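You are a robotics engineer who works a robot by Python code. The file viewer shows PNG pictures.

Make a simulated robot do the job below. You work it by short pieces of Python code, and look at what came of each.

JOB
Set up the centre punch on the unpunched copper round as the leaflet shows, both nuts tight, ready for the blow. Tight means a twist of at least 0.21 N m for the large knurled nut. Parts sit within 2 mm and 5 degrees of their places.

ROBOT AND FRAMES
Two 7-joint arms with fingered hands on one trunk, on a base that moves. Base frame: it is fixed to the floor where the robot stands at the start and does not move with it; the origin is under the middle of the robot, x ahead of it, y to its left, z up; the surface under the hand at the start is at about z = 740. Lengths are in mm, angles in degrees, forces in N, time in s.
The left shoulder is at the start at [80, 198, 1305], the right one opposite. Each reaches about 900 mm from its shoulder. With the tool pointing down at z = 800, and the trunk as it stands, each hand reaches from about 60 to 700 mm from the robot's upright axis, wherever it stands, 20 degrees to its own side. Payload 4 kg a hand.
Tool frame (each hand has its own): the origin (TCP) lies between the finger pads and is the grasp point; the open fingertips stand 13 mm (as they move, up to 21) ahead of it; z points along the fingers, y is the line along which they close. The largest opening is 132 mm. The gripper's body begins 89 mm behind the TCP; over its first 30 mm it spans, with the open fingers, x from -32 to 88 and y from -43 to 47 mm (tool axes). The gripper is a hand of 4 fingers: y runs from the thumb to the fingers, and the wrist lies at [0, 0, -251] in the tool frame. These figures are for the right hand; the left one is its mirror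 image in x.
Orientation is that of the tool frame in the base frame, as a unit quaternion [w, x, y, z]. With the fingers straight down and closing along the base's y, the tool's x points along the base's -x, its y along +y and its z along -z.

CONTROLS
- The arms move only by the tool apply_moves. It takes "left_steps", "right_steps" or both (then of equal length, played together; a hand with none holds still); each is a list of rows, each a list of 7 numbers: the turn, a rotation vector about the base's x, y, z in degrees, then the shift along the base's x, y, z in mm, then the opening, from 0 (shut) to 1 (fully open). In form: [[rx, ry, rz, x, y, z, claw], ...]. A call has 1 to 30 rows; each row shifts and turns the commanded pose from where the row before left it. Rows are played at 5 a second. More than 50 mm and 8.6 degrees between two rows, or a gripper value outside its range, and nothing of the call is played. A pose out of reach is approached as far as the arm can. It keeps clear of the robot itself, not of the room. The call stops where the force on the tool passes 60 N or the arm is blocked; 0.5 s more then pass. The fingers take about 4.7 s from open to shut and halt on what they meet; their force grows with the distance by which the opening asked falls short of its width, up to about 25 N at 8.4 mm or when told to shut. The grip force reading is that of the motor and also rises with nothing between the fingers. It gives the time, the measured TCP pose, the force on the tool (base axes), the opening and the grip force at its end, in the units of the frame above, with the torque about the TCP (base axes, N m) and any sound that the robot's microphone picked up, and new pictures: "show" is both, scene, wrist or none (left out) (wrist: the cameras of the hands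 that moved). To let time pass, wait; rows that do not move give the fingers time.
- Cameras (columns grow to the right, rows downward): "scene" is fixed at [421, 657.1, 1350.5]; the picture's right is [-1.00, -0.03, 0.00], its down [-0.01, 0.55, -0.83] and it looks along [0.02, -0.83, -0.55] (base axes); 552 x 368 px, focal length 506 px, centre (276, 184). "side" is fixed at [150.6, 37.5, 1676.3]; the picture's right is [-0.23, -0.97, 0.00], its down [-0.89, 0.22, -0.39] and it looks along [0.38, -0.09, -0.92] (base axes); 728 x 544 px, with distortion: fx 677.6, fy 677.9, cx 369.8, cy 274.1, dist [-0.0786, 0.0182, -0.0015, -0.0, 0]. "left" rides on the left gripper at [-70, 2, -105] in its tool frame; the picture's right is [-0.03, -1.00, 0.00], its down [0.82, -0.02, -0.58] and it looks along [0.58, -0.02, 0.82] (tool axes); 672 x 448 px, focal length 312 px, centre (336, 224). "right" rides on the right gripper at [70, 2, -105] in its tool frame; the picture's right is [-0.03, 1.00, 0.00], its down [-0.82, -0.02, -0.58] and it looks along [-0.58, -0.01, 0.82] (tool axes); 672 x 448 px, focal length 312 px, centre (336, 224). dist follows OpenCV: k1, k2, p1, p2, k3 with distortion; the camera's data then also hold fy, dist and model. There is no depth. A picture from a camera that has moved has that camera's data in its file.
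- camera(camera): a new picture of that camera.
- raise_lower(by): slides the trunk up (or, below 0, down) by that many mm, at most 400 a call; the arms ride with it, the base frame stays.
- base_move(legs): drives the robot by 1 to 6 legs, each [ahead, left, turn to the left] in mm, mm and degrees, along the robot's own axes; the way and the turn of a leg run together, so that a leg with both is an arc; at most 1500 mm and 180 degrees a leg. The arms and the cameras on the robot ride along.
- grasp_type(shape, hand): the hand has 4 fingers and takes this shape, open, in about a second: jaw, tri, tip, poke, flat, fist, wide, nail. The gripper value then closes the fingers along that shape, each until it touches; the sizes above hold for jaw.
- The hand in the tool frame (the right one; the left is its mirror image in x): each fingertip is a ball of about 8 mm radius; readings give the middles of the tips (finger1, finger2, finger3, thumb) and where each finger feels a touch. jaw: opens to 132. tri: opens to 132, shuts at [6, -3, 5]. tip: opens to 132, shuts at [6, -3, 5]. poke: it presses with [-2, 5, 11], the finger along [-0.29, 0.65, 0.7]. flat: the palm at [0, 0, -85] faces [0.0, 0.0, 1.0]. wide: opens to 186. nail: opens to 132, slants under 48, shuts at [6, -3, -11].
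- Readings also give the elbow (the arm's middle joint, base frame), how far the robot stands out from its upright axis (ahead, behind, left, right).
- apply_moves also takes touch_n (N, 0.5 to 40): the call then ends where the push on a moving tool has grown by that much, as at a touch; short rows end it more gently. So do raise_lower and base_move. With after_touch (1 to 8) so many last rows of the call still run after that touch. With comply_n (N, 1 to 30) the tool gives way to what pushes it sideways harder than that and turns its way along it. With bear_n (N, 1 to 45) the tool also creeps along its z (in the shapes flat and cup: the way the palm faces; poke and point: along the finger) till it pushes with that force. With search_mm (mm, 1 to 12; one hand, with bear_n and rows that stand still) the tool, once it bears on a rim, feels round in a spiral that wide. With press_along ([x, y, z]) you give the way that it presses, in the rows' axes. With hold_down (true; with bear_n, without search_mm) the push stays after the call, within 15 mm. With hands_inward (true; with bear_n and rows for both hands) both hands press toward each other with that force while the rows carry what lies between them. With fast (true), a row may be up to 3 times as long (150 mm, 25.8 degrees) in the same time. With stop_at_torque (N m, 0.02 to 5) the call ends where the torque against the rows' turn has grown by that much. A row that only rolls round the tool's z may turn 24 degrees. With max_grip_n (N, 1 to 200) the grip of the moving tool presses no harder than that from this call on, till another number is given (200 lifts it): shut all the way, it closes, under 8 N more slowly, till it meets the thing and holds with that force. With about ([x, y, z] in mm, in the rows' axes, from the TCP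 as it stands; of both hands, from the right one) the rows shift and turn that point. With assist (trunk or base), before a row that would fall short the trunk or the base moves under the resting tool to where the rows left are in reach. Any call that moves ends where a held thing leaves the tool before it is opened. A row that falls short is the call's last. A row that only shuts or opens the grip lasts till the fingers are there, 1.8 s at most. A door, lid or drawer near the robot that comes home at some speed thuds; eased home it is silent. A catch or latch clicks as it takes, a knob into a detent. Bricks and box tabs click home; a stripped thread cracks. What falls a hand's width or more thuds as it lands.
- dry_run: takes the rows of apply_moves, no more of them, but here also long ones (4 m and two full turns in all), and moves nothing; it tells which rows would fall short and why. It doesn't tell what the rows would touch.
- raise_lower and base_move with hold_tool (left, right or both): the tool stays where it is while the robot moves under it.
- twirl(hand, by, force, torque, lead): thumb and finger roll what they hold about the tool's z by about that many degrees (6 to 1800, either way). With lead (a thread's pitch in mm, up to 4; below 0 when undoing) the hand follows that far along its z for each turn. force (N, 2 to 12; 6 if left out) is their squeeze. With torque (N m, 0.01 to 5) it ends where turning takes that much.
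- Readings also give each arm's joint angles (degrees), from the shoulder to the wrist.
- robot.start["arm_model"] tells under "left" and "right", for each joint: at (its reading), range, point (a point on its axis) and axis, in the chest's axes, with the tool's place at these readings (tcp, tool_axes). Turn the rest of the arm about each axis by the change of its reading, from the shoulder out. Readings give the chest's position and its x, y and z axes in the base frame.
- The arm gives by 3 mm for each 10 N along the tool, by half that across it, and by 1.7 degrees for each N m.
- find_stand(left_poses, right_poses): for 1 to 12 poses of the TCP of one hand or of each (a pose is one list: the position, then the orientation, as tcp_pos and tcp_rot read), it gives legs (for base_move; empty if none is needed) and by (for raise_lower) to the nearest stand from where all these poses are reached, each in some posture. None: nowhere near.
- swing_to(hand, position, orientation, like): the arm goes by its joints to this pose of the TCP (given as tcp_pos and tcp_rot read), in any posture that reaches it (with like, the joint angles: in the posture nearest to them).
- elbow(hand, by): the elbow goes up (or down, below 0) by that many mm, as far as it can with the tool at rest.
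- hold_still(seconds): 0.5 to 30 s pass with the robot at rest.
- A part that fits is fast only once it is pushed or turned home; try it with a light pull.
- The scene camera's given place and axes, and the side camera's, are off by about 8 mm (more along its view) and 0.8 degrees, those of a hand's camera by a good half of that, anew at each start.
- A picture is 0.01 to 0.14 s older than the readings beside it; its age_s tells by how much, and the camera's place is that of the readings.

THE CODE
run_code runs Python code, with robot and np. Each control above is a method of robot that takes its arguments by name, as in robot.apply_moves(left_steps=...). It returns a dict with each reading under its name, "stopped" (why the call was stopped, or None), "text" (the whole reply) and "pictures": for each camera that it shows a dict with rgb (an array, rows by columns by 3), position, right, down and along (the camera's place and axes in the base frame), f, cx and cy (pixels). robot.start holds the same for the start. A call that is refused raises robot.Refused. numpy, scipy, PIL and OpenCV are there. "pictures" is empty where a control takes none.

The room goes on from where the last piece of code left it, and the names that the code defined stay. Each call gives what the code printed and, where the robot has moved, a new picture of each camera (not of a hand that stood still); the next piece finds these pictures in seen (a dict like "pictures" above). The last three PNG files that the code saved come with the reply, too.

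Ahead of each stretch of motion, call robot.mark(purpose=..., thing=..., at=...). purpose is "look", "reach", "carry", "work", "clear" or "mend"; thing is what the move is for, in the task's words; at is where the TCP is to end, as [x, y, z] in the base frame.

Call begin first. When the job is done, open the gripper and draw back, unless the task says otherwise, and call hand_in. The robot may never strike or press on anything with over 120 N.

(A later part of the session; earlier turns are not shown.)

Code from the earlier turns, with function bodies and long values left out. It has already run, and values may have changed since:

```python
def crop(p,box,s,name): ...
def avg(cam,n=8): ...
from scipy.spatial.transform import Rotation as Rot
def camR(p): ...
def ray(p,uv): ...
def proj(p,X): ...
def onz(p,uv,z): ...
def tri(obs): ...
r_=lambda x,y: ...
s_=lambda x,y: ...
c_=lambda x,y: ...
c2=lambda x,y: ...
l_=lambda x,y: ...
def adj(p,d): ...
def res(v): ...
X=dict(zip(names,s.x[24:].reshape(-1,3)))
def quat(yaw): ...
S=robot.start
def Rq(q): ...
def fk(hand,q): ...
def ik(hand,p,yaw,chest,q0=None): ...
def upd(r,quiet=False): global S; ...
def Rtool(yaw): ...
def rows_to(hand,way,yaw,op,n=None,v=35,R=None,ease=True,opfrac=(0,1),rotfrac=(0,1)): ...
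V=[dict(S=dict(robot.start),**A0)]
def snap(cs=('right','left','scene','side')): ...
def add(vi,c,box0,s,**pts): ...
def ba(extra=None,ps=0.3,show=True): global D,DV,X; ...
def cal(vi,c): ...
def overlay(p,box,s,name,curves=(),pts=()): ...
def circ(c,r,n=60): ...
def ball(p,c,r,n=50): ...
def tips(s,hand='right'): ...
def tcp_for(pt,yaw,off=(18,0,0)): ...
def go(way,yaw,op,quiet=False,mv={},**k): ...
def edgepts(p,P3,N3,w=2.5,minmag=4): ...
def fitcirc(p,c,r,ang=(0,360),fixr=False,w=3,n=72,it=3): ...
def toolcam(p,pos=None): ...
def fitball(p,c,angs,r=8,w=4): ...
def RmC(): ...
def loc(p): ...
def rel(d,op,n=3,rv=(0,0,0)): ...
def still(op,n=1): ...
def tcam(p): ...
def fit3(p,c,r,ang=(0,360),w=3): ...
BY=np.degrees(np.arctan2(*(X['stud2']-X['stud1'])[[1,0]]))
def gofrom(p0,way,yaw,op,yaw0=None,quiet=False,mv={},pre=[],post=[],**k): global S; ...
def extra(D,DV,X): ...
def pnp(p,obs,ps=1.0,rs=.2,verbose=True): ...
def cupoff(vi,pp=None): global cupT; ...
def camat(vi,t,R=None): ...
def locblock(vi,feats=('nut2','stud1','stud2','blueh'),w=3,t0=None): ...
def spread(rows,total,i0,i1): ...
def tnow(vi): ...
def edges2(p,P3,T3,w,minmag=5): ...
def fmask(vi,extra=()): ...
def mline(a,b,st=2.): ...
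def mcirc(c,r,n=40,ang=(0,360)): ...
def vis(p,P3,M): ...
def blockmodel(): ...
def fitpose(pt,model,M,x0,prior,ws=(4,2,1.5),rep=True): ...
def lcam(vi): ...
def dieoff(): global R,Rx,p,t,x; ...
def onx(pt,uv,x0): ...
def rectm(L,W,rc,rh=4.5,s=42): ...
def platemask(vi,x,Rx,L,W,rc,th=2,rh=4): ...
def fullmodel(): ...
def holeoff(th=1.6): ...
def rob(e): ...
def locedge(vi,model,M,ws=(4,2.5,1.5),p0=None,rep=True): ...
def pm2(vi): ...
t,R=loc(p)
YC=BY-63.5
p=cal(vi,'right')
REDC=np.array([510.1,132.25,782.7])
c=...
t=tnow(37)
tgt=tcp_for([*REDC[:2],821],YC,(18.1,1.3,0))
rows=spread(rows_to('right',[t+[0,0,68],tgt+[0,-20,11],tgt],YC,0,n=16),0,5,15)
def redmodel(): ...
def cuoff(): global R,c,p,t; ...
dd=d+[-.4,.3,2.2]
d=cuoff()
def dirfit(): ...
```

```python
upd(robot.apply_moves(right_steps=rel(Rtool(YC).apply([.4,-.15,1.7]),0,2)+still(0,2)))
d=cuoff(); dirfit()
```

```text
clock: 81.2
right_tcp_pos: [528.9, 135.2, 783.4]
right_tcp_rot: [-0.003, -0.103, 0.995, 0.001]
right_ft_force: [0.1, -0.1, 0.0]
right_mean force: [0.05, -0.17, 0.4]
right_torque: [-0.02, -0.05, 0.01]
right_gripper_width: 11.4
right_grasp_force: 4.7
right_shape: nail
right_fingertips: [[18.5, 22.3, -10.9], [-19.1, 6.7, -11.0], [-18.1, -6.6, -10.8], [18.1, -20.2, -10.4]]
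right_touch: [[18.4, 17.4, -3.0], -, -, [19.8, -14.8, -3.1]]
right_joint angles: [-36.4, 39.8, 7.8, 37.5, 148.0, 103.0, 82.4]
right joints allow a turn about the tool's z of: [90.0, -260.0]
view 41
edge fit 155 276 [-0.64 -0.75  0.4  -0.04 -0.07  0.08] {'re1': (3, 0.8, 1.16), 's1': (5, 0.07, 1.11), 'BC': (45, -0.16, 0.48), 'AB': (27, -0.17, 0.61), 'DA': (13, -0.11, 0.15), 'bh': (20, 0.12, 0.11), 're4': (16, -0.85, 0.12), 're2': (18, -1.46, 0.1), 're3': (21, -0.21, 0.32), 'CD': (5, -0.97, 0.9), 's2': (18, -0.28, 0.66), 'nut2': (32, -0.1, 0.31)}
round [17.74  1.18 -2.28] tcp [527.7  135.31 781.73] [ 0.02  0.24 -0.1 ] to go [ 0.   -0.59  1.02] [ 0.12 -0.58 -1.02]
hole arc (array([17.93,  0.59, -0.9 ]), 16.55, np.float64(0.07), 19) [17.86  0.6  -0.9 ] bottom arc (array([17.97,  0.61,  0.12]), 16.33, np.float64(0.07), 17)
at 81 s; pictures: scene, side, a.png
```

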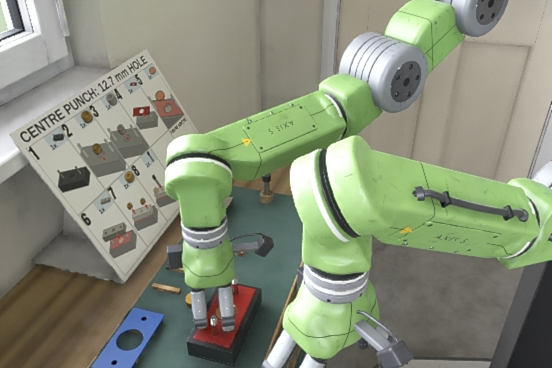

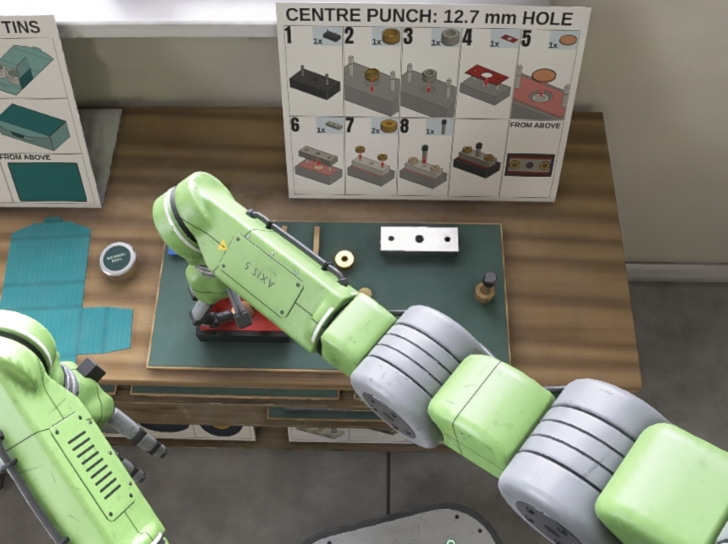

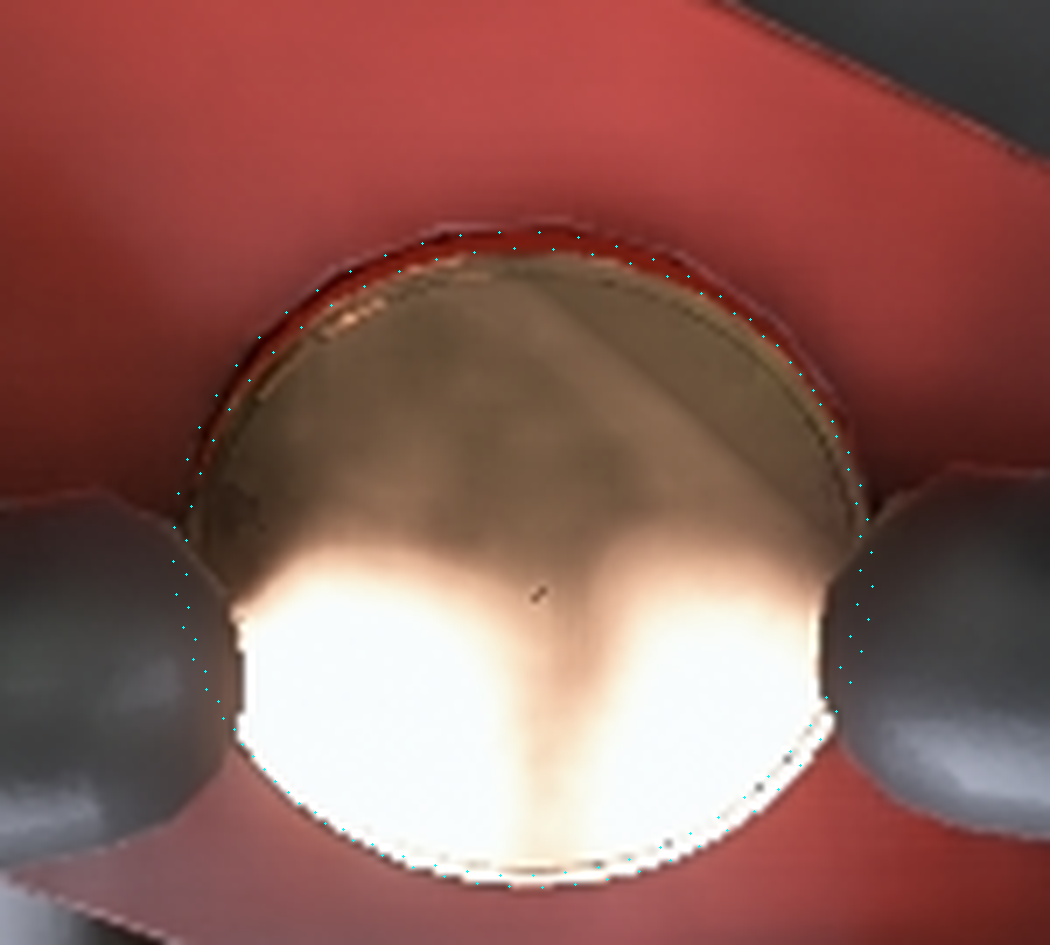

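```python
upd(robot.apply_moves(right_steps=rel(Rtool(YC).apply([-.25,-.55,.1]),0,1)+still(0,2)))
c=np.array([18.2,1.27,-3.4]); d=cuoff(); dirfit()
```

```text
clock: 81.9
right_tcp_pos: [528.7, 134.1, 783.5]
right_tcp_rot: [-0.003, -0.103, 0.995, 0.001]
right_ft_force: [-0.5, 0.4, 0.0]
right_mean force: [0.15, 0.06, -0.12]
right_torque: [0.02, 0.01, 0.05]
right_gripper_width: 11.4
right_grasp_force: 5.6
right_shape: nail
right_fingertips: [[18.5, 22.3, -10.9], [-19.1, 6.7, -11.0], [-18.1, -6.6, -10.8], [18.1, -20.2, -10.4]]
right_touch: [[17.6, 16.9, -2.9], -, -, [20.3, -15.4, -3.3]]
right_joint angles: [-36.3, 39.6, 8.1, 37.8, 147.9, 103.2, 82.3]
right joints allow a turn about the tool's z of: [90.0, -260.0]
view 42
edge fit 139 286 [-0.4  -0.27  0.94 -0.05 -0.09  0.08] {'re1': (5, -0.04, 0.44), 's1': (7, -0.53, 1.17), 'BC': (39, 1.08, 0.63), 'AB': (12, -1.23, 0.39), 'DA': (13, 0.86, 0.37), 'bh': (20, 0.15, 0.21), 're2': (40, 0.09, 0.14), 're3': (19, -0.19, 0.2), 'CD': (7, -0.55, 0.74), 's2': (22, 0.64, 0.65), 'nut2': (30, -0.39, 0.26)}
round [17.94  1.31 -2.81] tcp [528.87 134.17 781.11] [-0.02  0.28 -0.12] to go [-0.94  0.45  1.09] [ 0.84  0.64 -1.09]
hole arc (array([18.25,  1.67, -1.5 ]), 16.55, np.float64(0.08), 23) [18.78  1.95 -1.5 ] bottom arc (array([18.27,  1.61, -0.41]), 16.33, np.float64(0.06), 22)
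at 82 s; pictures: scene, side, a.png
```

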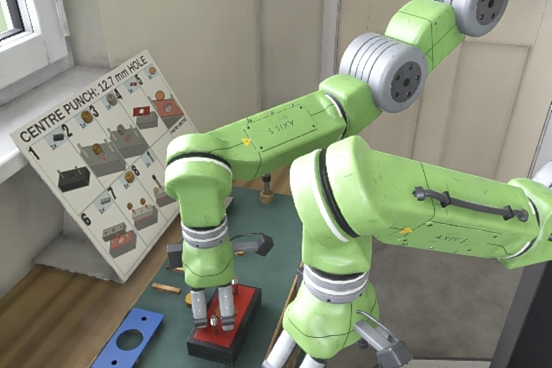

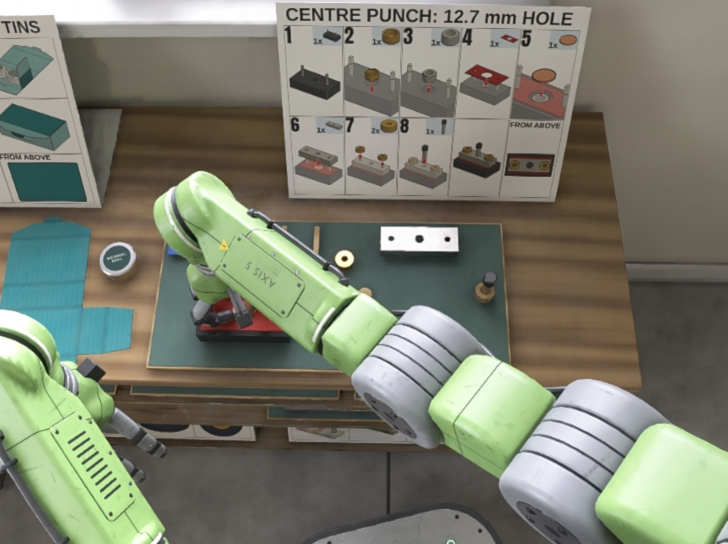

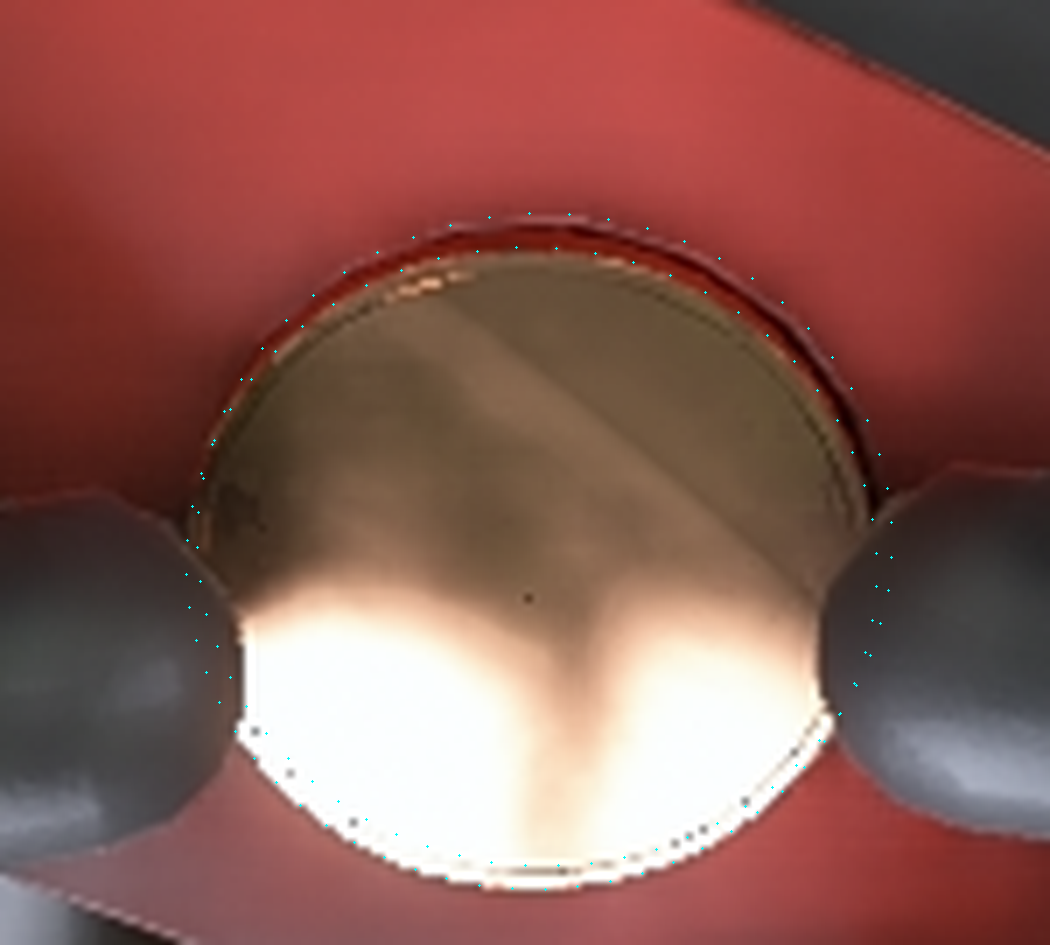

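```python
robot.mark(purpose='clear',thing='copper round',at=t.tolist())
upd(robot.apply_moves(right_steps=[[0,0,0,*Rtool(YC).apply([-.1,.15,.2]),0]]+still(35,1)))
c=np.array([18.2,1.27,-1.8]); d=cuoff()
crop(V[-1]['right'],(255,80,405,215),7,'a.png'); crop(V[-1]['left'],(250,280,410,410),6,'c.png')
```

```text
clock: 83.8
right_tcp_pos: [529.0, 134.6, 783.1]
right_tcp_rot: [-0.003, -0.103, 0.995, 0.001]
right_ft_force: [-0.7, 0.5, 1.6]
right_torque: [0.01, -0.02, -0.03]
right_gripper_width: 35.5
right_grasp_force: 0.2
right_shape: nail
right_fingertips: [[17.3, 26.1, -11.1], [-17.6, 25.1, -11.5], [-18.1, -24.7, -10.2], [17.3, -26.7, -9.8]]
right_touch: [[16.2, 22.7, -1.9], -, -, -]
right_joint angles: [-36.3, 39.9, 7.8, 37.5, 148.1, 102.9, 82.4]
right joints allow a turn about the tool's z of: [90.0, -260.0]
view 43
edge fit 147 256 [-0.56 -0.79  0.03 -0.07 -0.03 -0.07] {'re1': (2, 0.73, 0.02), 's1': (6, 0.07, 0.79), 'BC': (46, -0.35, 0.61), 'AB': (24, 0.01, 0.7), 'DA': (30, 0.13, 0.13), 'bh': (20, 0.29, 0.28), 're4': (24, -0.4, 0.36), 're2': (30, -0.7, 0.44), 're3': (8, -1.67, 0.7), 'CD': (4, -0.3, 0.59), 'nut2': (17, -0.48, 0.36)}
round [19.09  1.32 -2.86] tcp [528.36 134.52 781.18] [-0.02  0.27  0.04] to go [0.69 0.38 0.97] [-0.75  0.23 -0.98]
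at 84 s; pictures: scene, right, side, a.png, c.png
```

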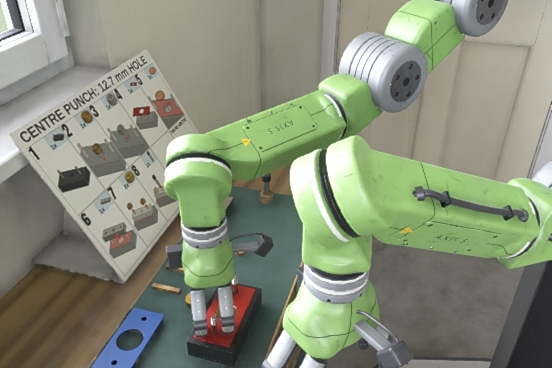

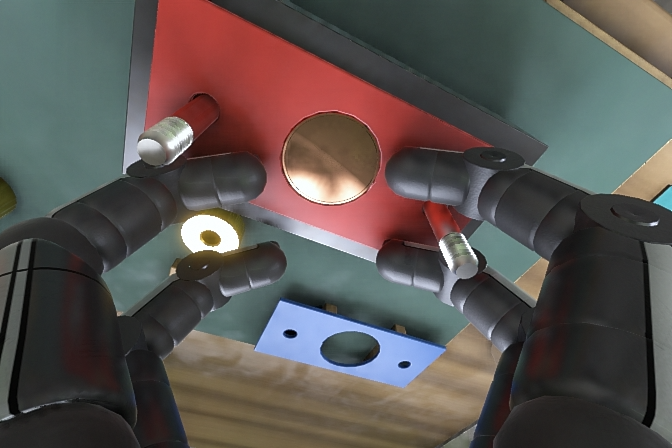

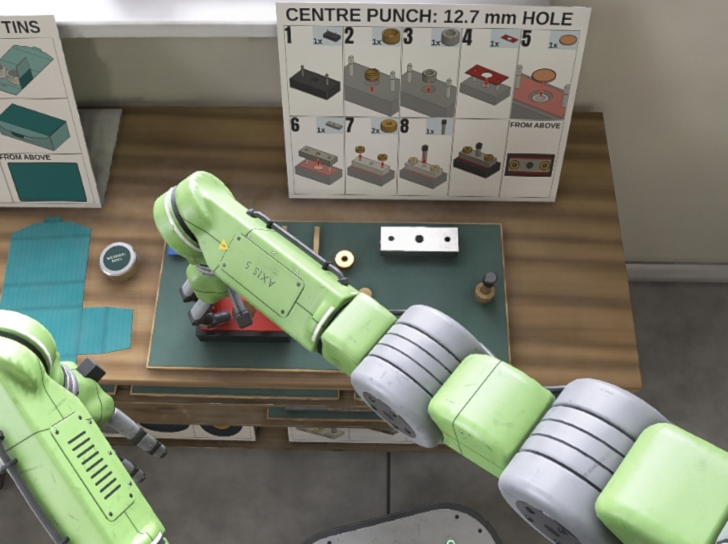

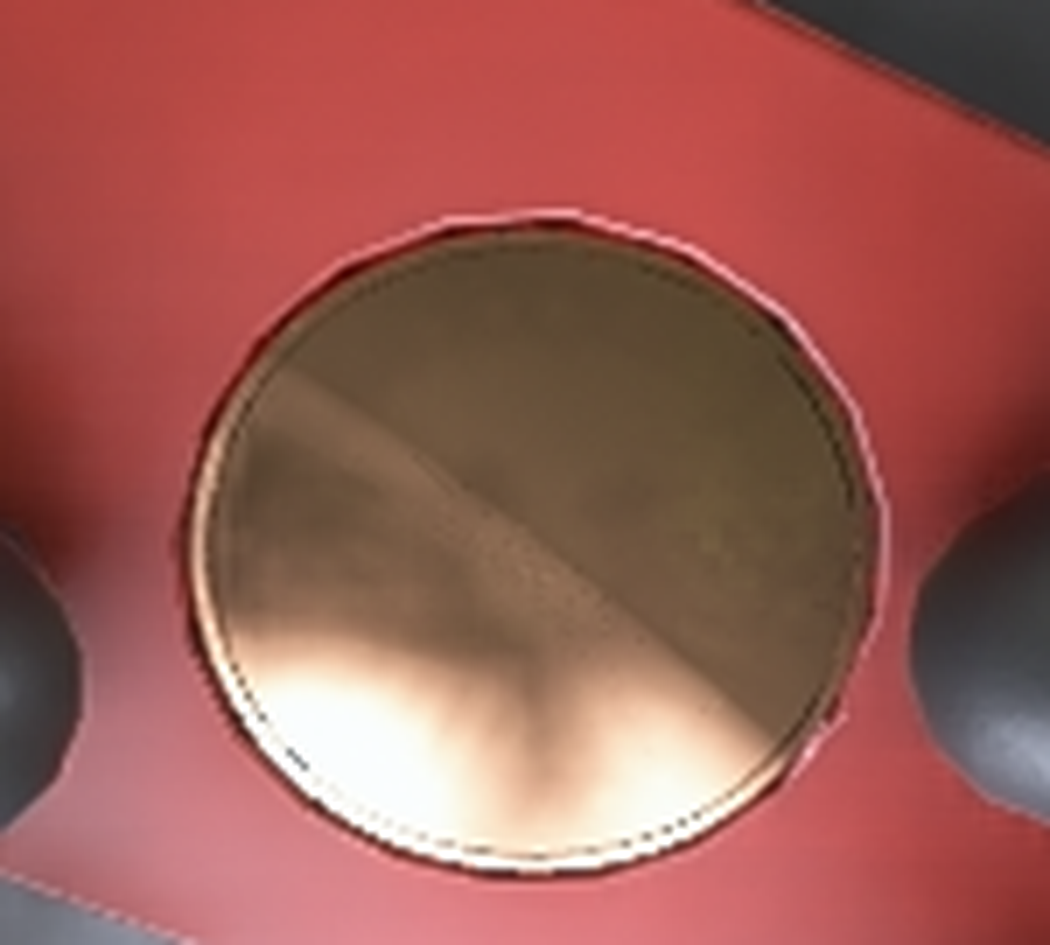

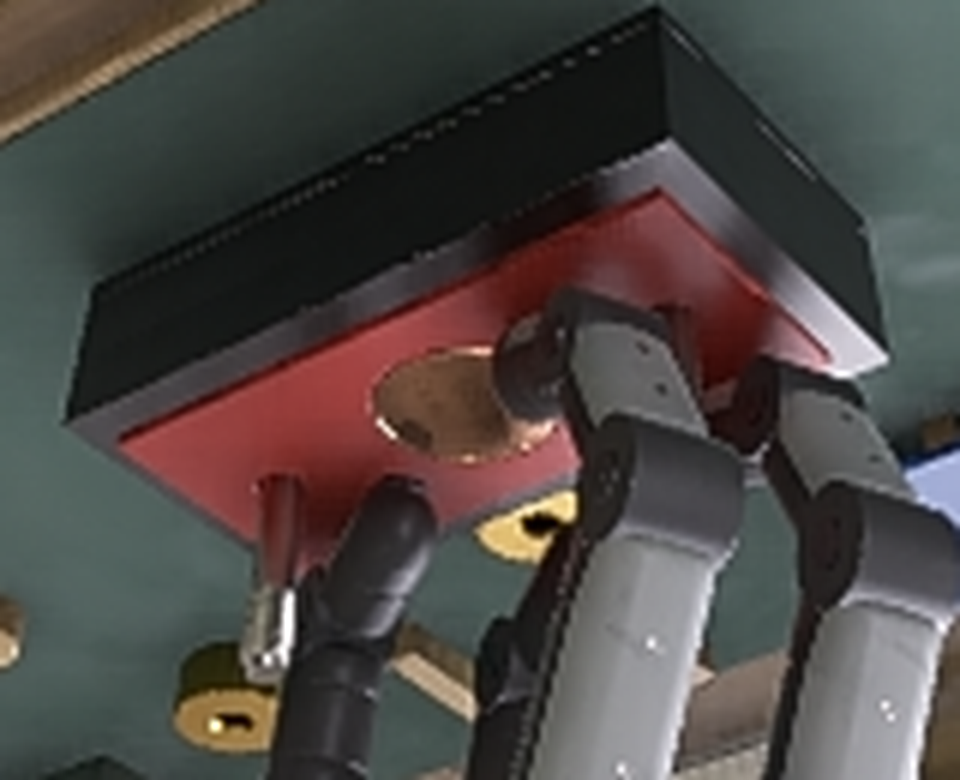

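```python
YB=np.degrees(np.arctan2(*(X['barh2']-X['barh1'])[[1,0]])); print(YB)
tgt=np.array([*X['barc'][:2],778])
S['right_tcp_pos']=list(t)
rows=spread(rows_to('right',[t+[0,0,60],tgt+[-8,50,60],tgt],YB,48,n=18),YB-YC,5,16)
for r_0 in rows[:4]: r_0[6]=35/132
for r_0 in rows[5:15]: r_0[1]=-.02
print(np.cumsum(np.array(rows),0)[:7,2:6]+[YC,*t])
robot.mark(purpose='reach',thing='steel guide bar',at=tgt.tolist())
dr=robot.dry_run(right_steps=rows)['text']; print(dr)
if dr.startswith('every'):
    upd(robot.apply_moves(right_steps=rows+still(48,1)))
    v=snap(); vi=len(V)-1; pt=tcam(v['right'])
    barm=rectm(115.8,39.9,6.7,4.55)
    x,Rx,Q=fitpose(pt,barm,fmask(vi),[0,0,8.5,0,0,0],[3,3,3,.5,.5,3],ws=(8,4,2,1.5))
    overlay(pt,(175,10,485,330),4,'a.png',[Q])
    crop(lcam(vi),(250,280,410,410),8,'c.png')
```

```text
75.51220407429314
[[ 11.88 528.36 134.52 784.31]
 [ 11.88 528.36 134.52 793.22]
 [ 11.88 528.36 134.52 807.18]
 [ 11.88 528.61 132.74 825.21]
 [ 11.88 530.74 117.39 839.7 ]
 [ 14.24 534.13  92.97 840.59]
 [ 18.95 537.84  66.26 840.22]]
every row is in reach
right fingertips at the last pose, as now bent (base frame): [[539.0, -153.0, 790.0], [549.0, -119.0, 790.0], [597.0, -131.0, 789.0], [590.0, -166.0, 789.0]]
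clock: 87.7
right_tcp_pos: [567.5, -142.9, 778.4]
right_tcp_rot: [0.001, -0.611, 0.792, 0.001]
right_ft_force: [0.5, 0.1, -0.4]
right_torque: [0.01, 0.03, 0.01]
right_gripper_width: 48.4
right_grasp_force: 0.0
right_shape: nail
right_fingertips: [[17.6, 32.5, -9.8], [-17.7, 32.0, -10.8], [-18.1, -31.4, -10.0], [18.5, -31.6, -9.9]]
right_joint angles: [-6.4, 13.6, 30.8, 48.1, 143.2, 112.7, -15.8]
right joints allow a turn about the tool's z of: [190.0, -160.0]
view 44
pose [-0.99  0.03  9.26 -0.03  0.05  0.04] {'e1': (18, 0.09, 0.23), 'c': (60, -0.14, 0.26), 'e3': (18, -0.0, 0.13), 'e2': (56, -0.02, 0.19), 'h2': (30, -0.33, 0.17), 'h1': (30, -0.05, 0.32), 'e4': (56, -0.06, 0.44)}
at 88 s; pictures: scene, right, side, a.png, c.png
```

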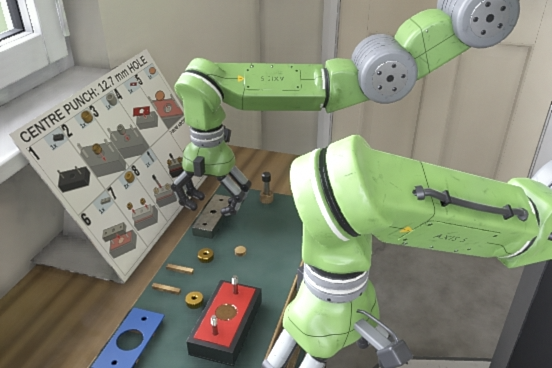

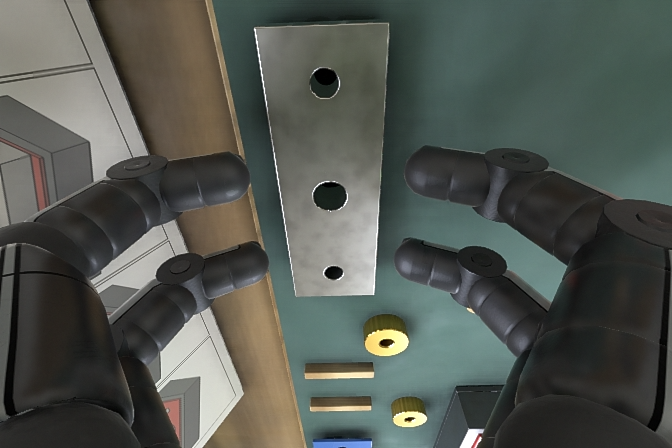

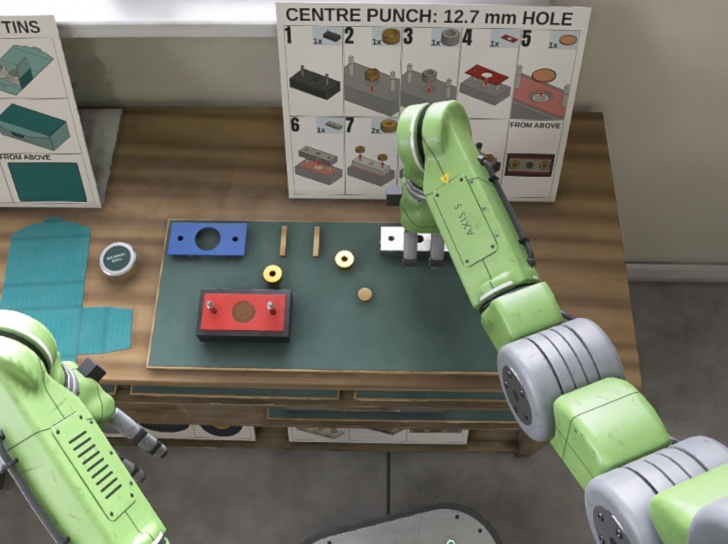

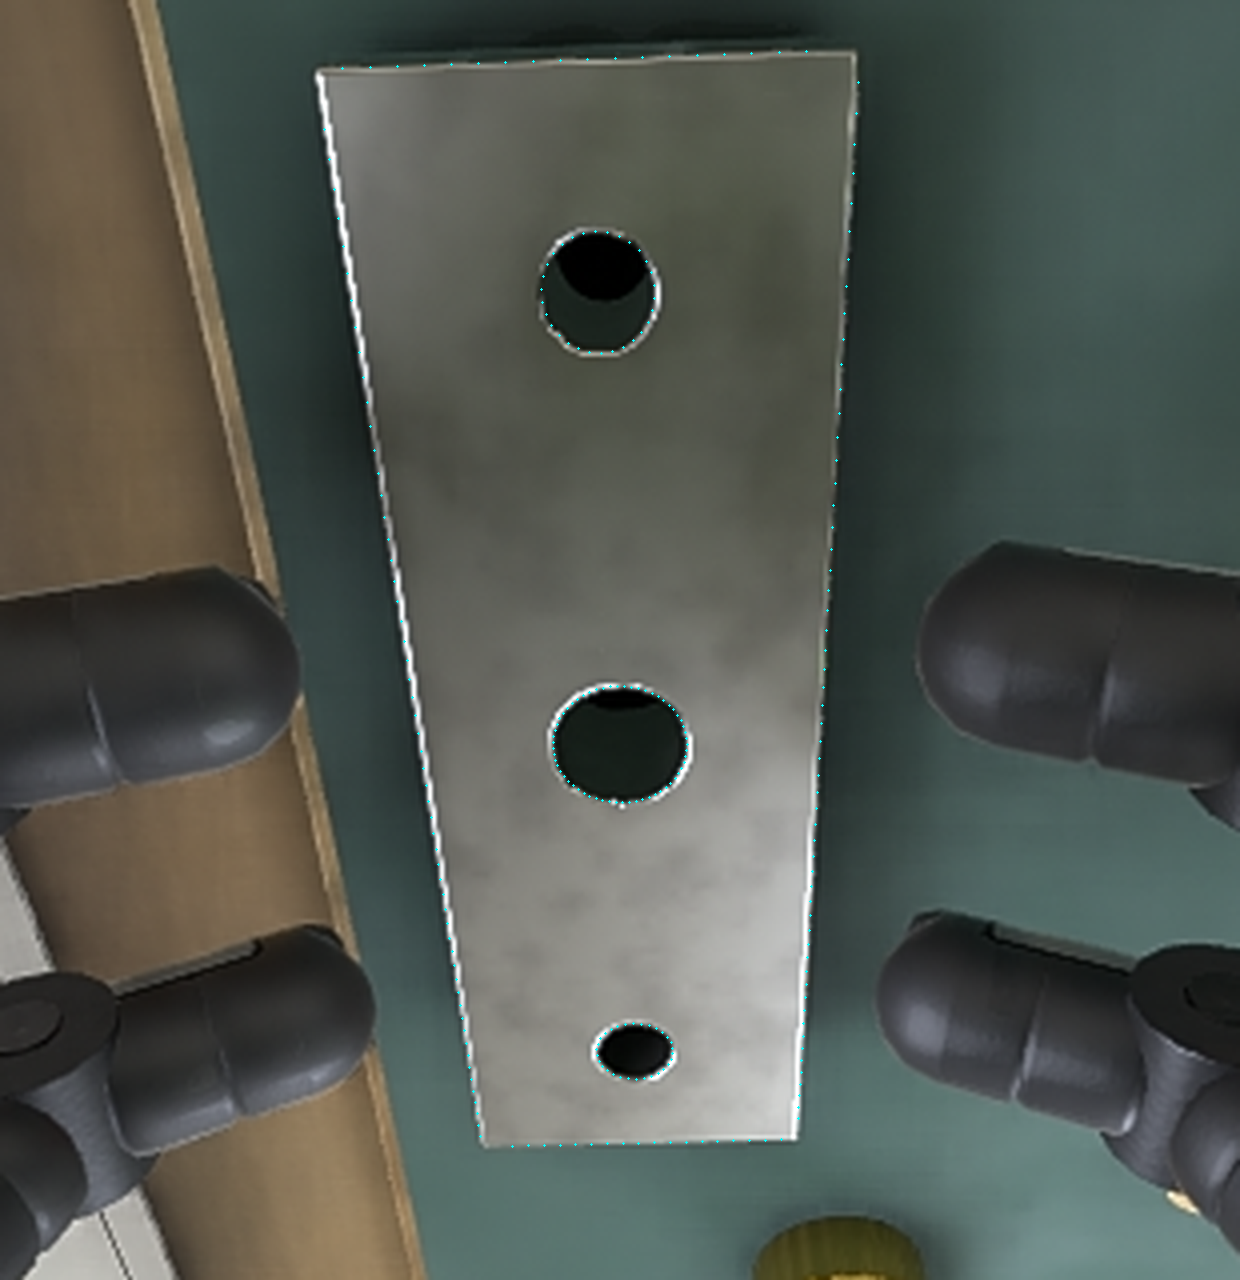

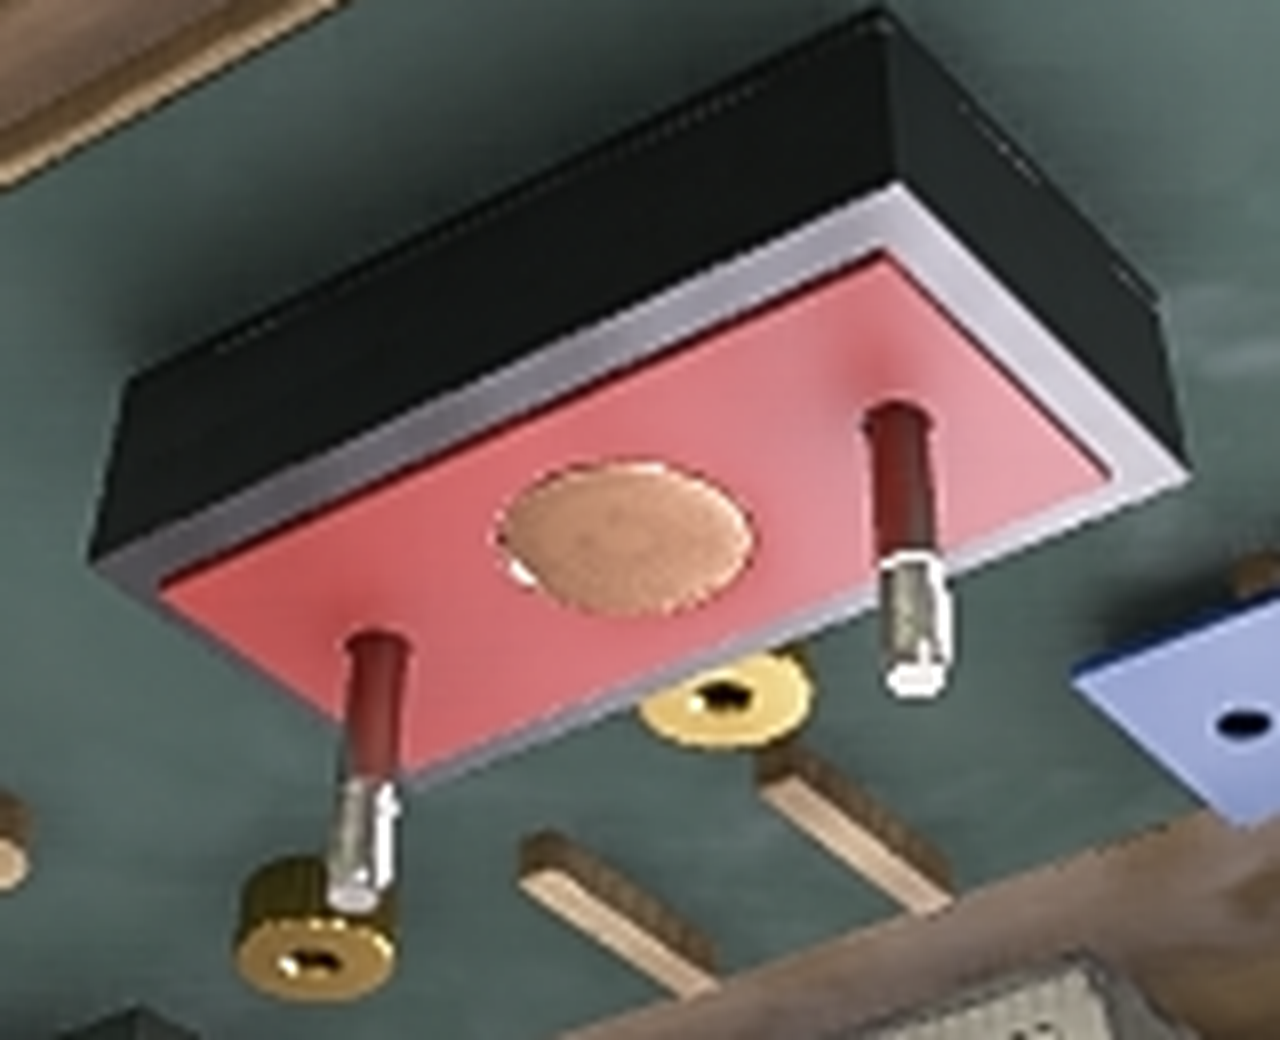

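```python
d=Rtool(YB).apply([-.8,0,26.5])
robot.mark(purpose='reach',thing='steel guide bar',at=(np.array(S['right_tcp_pos'])+d).tolist())
r=upd(robot.apply_moves(right_steps=rel(d,48,4)+still(48,1)+still(0,2),max_grip_n=22))
tgt=np.array([*((X['stud1']+X['stud2'])/2)[:2],826])
if r['right_grasp_force']>12 and all(k is not None for k in r['right_touch']):
    robot.mark(purpose='carry',thing='steel guide bar',at=tgt.tolist())
    r=upd(robot.apply_moves(right_steps=rel([0,0,12],0,3)+still(0,2)))
v=snap(('right',)); vi=len(V)-1; pt=tcam(v['right'])
x,Rx,Q=fitpose(pt,barm,fmask(vi),[0,0,-17,0,0,0],[3,3,3,3,3,3],ws=(8,4,2,1.5))
overlay(pt,(175,10,485,370),3,'a.png',[Q])
```

```text
clock: 90.6
right_tcp_pos: [569.2, -141.1, 750.7]
right_tcp_rot: [0.001, -0.611, 0.792, -0.001]
right_ft_force: [1.0, -0.3, -1.9]
right_mean force: [-0.23, -0.07, -0.16]
right_torque: [-0.08, 0.02, 0.02]
right_gripper_width: 34.6
right_grasp_force: 21.8
right_shape: nail
right_fingertips: [[18.7, 25.0, -10.8], [-17.7, 24.8, -12.2], [-18.1, -25.0, -11.1], [18.5, -24.9, -10.7]]
right_touch: [[18.3, 19.5, -11.5], [-18.5, 20.0, -10.5], [-18.2, -19.6, -11.1], [18.9, -20.0, -9.3]]
right_joint angles: [-6.6, 15.9, 26.2, 46.1, 146.1, 106.4, -12.5]
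right joints allow a turn about the tool's z of: [180.0, -160.0]
clock: 92.3
right_tcp_pos: [568.7, -141.6, 765.5]
right_tcp_rot: [0.001, -0.61, 0.792, 0.001]
right_ft_force: [0.3, 0.3, -5.9]
right_mean force: [0.11, 0.02, -7.04]
right_torque: [-0.03, 0.0, 0.03]
right_gripper_width: 34.2
right_grasp_force: 21.4
right_shape: nail
right_fingertips: [[18.7, 25.0, -10.8], [-17.7, 24.8, -12.2], [-18.1, -25.0, -11.1], [18.5, -24.9, -10.7]]
right_touch: [[18.2, 20.0, -11.2], [-18.7, 20.0, -10.4], [-17.8, -20.0, -11.5], [19.5, -20.1, -9.4]]
right_joint angles: [-6.4, 14.5, 28.7, 47.4, 144.6, 109.9, -14.3]
right joints allow a turn about the tool's z of: [190.0, -160.0]
view 45
pose [  0.25   0.15 -18.01  -0.21  -0.51  -0.04] {'e1': (18, 0.14, 0.19), 'c': (60, -0.1, 0.3), 'e3': (18, 0.03, 0.21), 'e2': (36, -0.15, 0.3), 'h2': (30, -0.3, 0.17), 'h1': (29, 0.02, 0.29), 'e4': (34, -0.08, 0.16)}
at 92 s; pictures: scene, right, side, a.png
```

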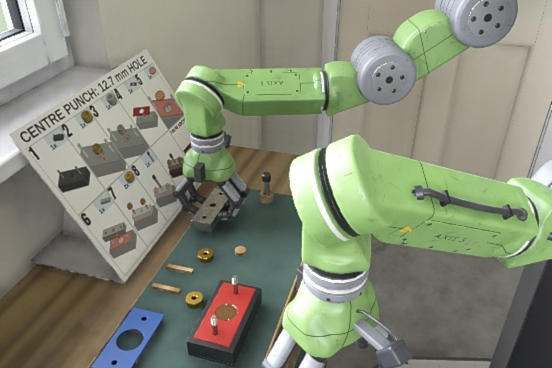

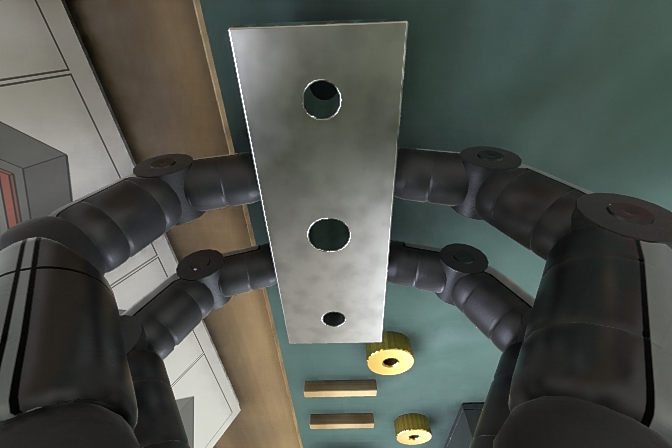

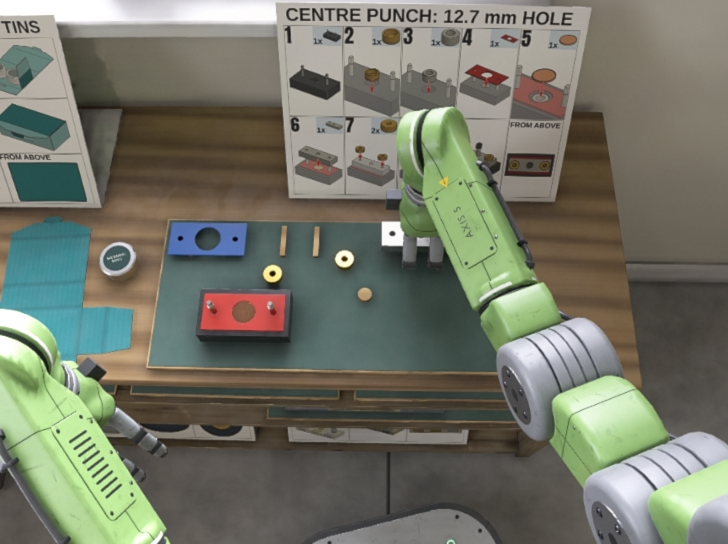

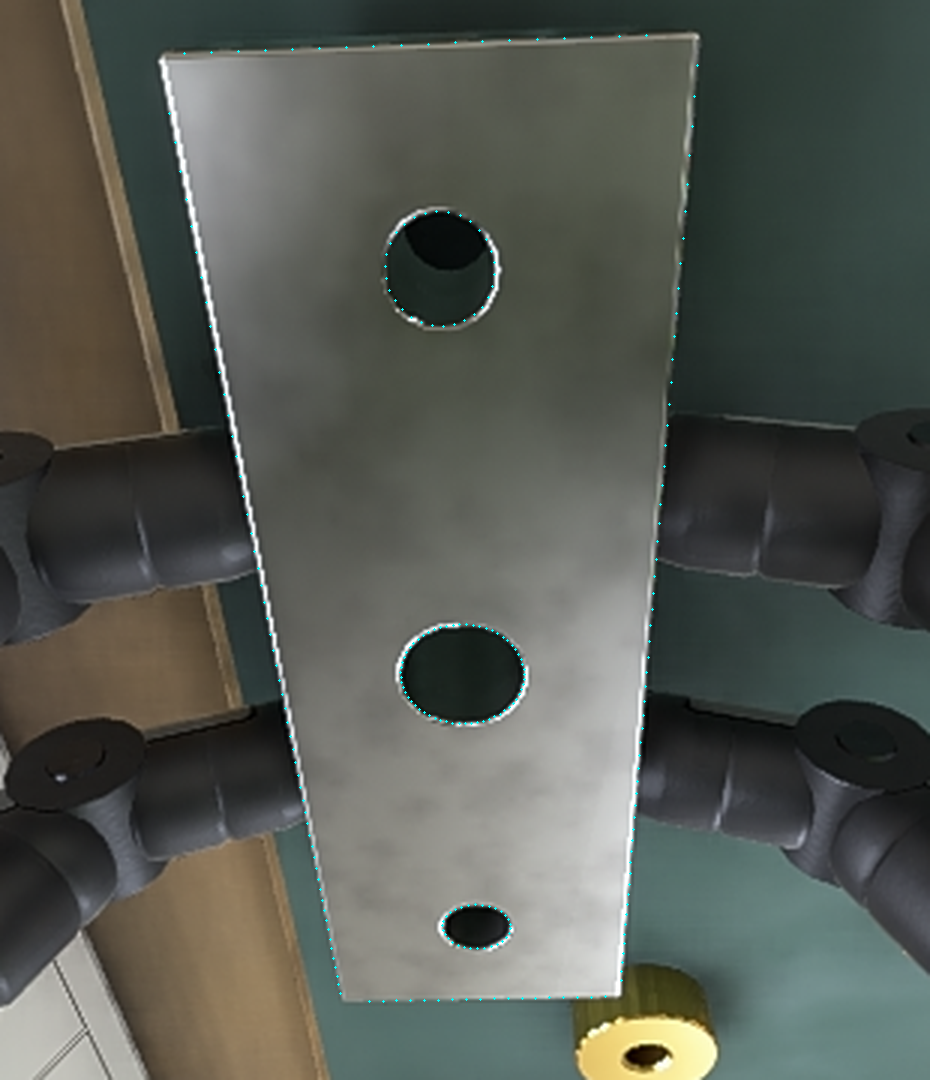

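```python
t=tnow(45); print(t)
tgt=tcp_for([*((X['stud1']+X['stud2'])/2)[:2],824],BY,(.1,.2,0))
S['right_tcp_pos']=list(t)
rows=spread(rows_to('right',[t+[-6,25,50],t+[-30,130,74],tgt+[2,-12,14],tgt],BY,0,n=18),BY-75.25,5,15)
print(np.cumsum(np.array(rows),0)[:,3:6]+t)
robot.mark(purpose='carry',thing='steel guide bar',at=tgt.tolist())
upd(robot.apply_moves(right_steps=rows+still(0,2)))
def baroff():
    global x,Rx,t,R,p
    v=snap(('right','left','scene')); vi=len(V)-1; pt=tcam(v['right'])
    x,Rx,Q=fitpose(pt,barm,fmask(vi),x,[3,3,3,3,3,3],ws=(4,2,1.5))
    m=fullmodel(); m.update(redmodel()); del m['cu']; m['nut1']=mcirc(X['nut1'],13.48,60)
    p=locedge(vi,m,platemask(vi,x,Rx,116,40,6,th=20)); t,R=loc(p); print('tcp',t,np.degrees((R*Rtool(BY).inv()).as_rotvec()),'bar tilt',np.degrees((R*Rx*Rtool(BY).inv()).as_rotvec()))
    o=holeoff(20)
    overlay(p,(130,0,500,370),3,'a.png',[a for a,b in m.values()])
    Qb=Q+Rx.apply([0,0,20])
    overlay(lcam(vi),(290,310,410,440),9,'b.png',[t+R.apply(Q),t+R.apply(Qb),circ(X['stud2'],3)])
    return o
o=baroff()
```

```text
[ 568.88 -142.05  764.93]
[[ 568.58 -140.8   767.42]
 [ 567.72 -137.25  774.52]
 [ 566.39 -131.68  785.66]
 [ 564.48 -123.67  799.8 ]
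 [ 561.21 -109.65  813.02]
 [ 556.61  -89.66  821.19]
 [ 551.36  -66.65  826.44]
 [ 545.86  -42.3   831.46]
 [ 540.34  -17.05  835.24]
 [ 534.96    8.39  837.62]
 [ 529.86   33.32  838.55]
 [ 525.14   57.03  838.44]
 [ 520.81   78.84  838.29]
 [ 516.98   98.1   838.15]
 [ 513.79  114.18  837.83]
 [ 511.81  124.92  832.14]
 [ 510.95  130.09  826.12]
 [ 510.64  131.91  824.  ]]
clock: 96.5
right_tcp_pos: [511.2, 133.2, 824.4]
right_tcp_rot: [0.0, -0.613, 0.79, -0.002]
right_ft_force: [0.8, 0.4, -6.7]
right_mean force: [-0.13, -0.05, -7.13]
right_torque: [-0.04, 0.02, -0.01]
right_gripper_width: 33.8
right_grasp_force: 22.2
right_shape: nail
right_fingertips: [[18.7, 25.0, -10.8], [-17.7, 24.8, -12.2], [-18.1, -25.0, -11.1], [18.5, -24.9, -10.7]]
right_touch: [[18.4, 20.4, -11.5], [-18.6, 19.5, -11.5], [-18.4, -19.8, -11.2], [18.9, -20.3, -9.0]]
right_joint angles: [-37.6, 27.7, 24.1, 42.4, 141.5, 115.3, 13.6]
right joints allow a turn about the tool's z of: [160.0, -190.0]
view 46
pose [  0.18   0.16 -17.97  -0.02  -0.39  -0.02] {'e1': (18, 0.04, 0.24), 'c': (59, -0.08, 0.36), 'e3': (18, 0.05, 0.22), 'e2': (36, -0.1, 0.35), 'h2': (30, -0.32, 0.31), 'h1': (25, 0.18, 0.31), 'e4': (27, -0.11, 0.44)}
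edge fit 73 77 [ 0.14  0.88 -0.43 -0.02  0.01  0.  ] {'nut2': (60, -0.13, 0.13), 'DA': (2, -0.3, 0.01), 'BC': (15, -0.14, 0.29)}
tcp [509.33 132.38 824.04] [-0.11 -0.08  0.47] bar tilt [ 0.28 -0.16  0.49]
stud1 [ 0.97 -0.21 -4.59] [-0.04 -1.    4.59]
stud2 [ 1.57 -0.8  -5.13] [ 0.38 -1.72  5.13]
at 97 s; pictures: scene, right, side, a.png, b.png
```

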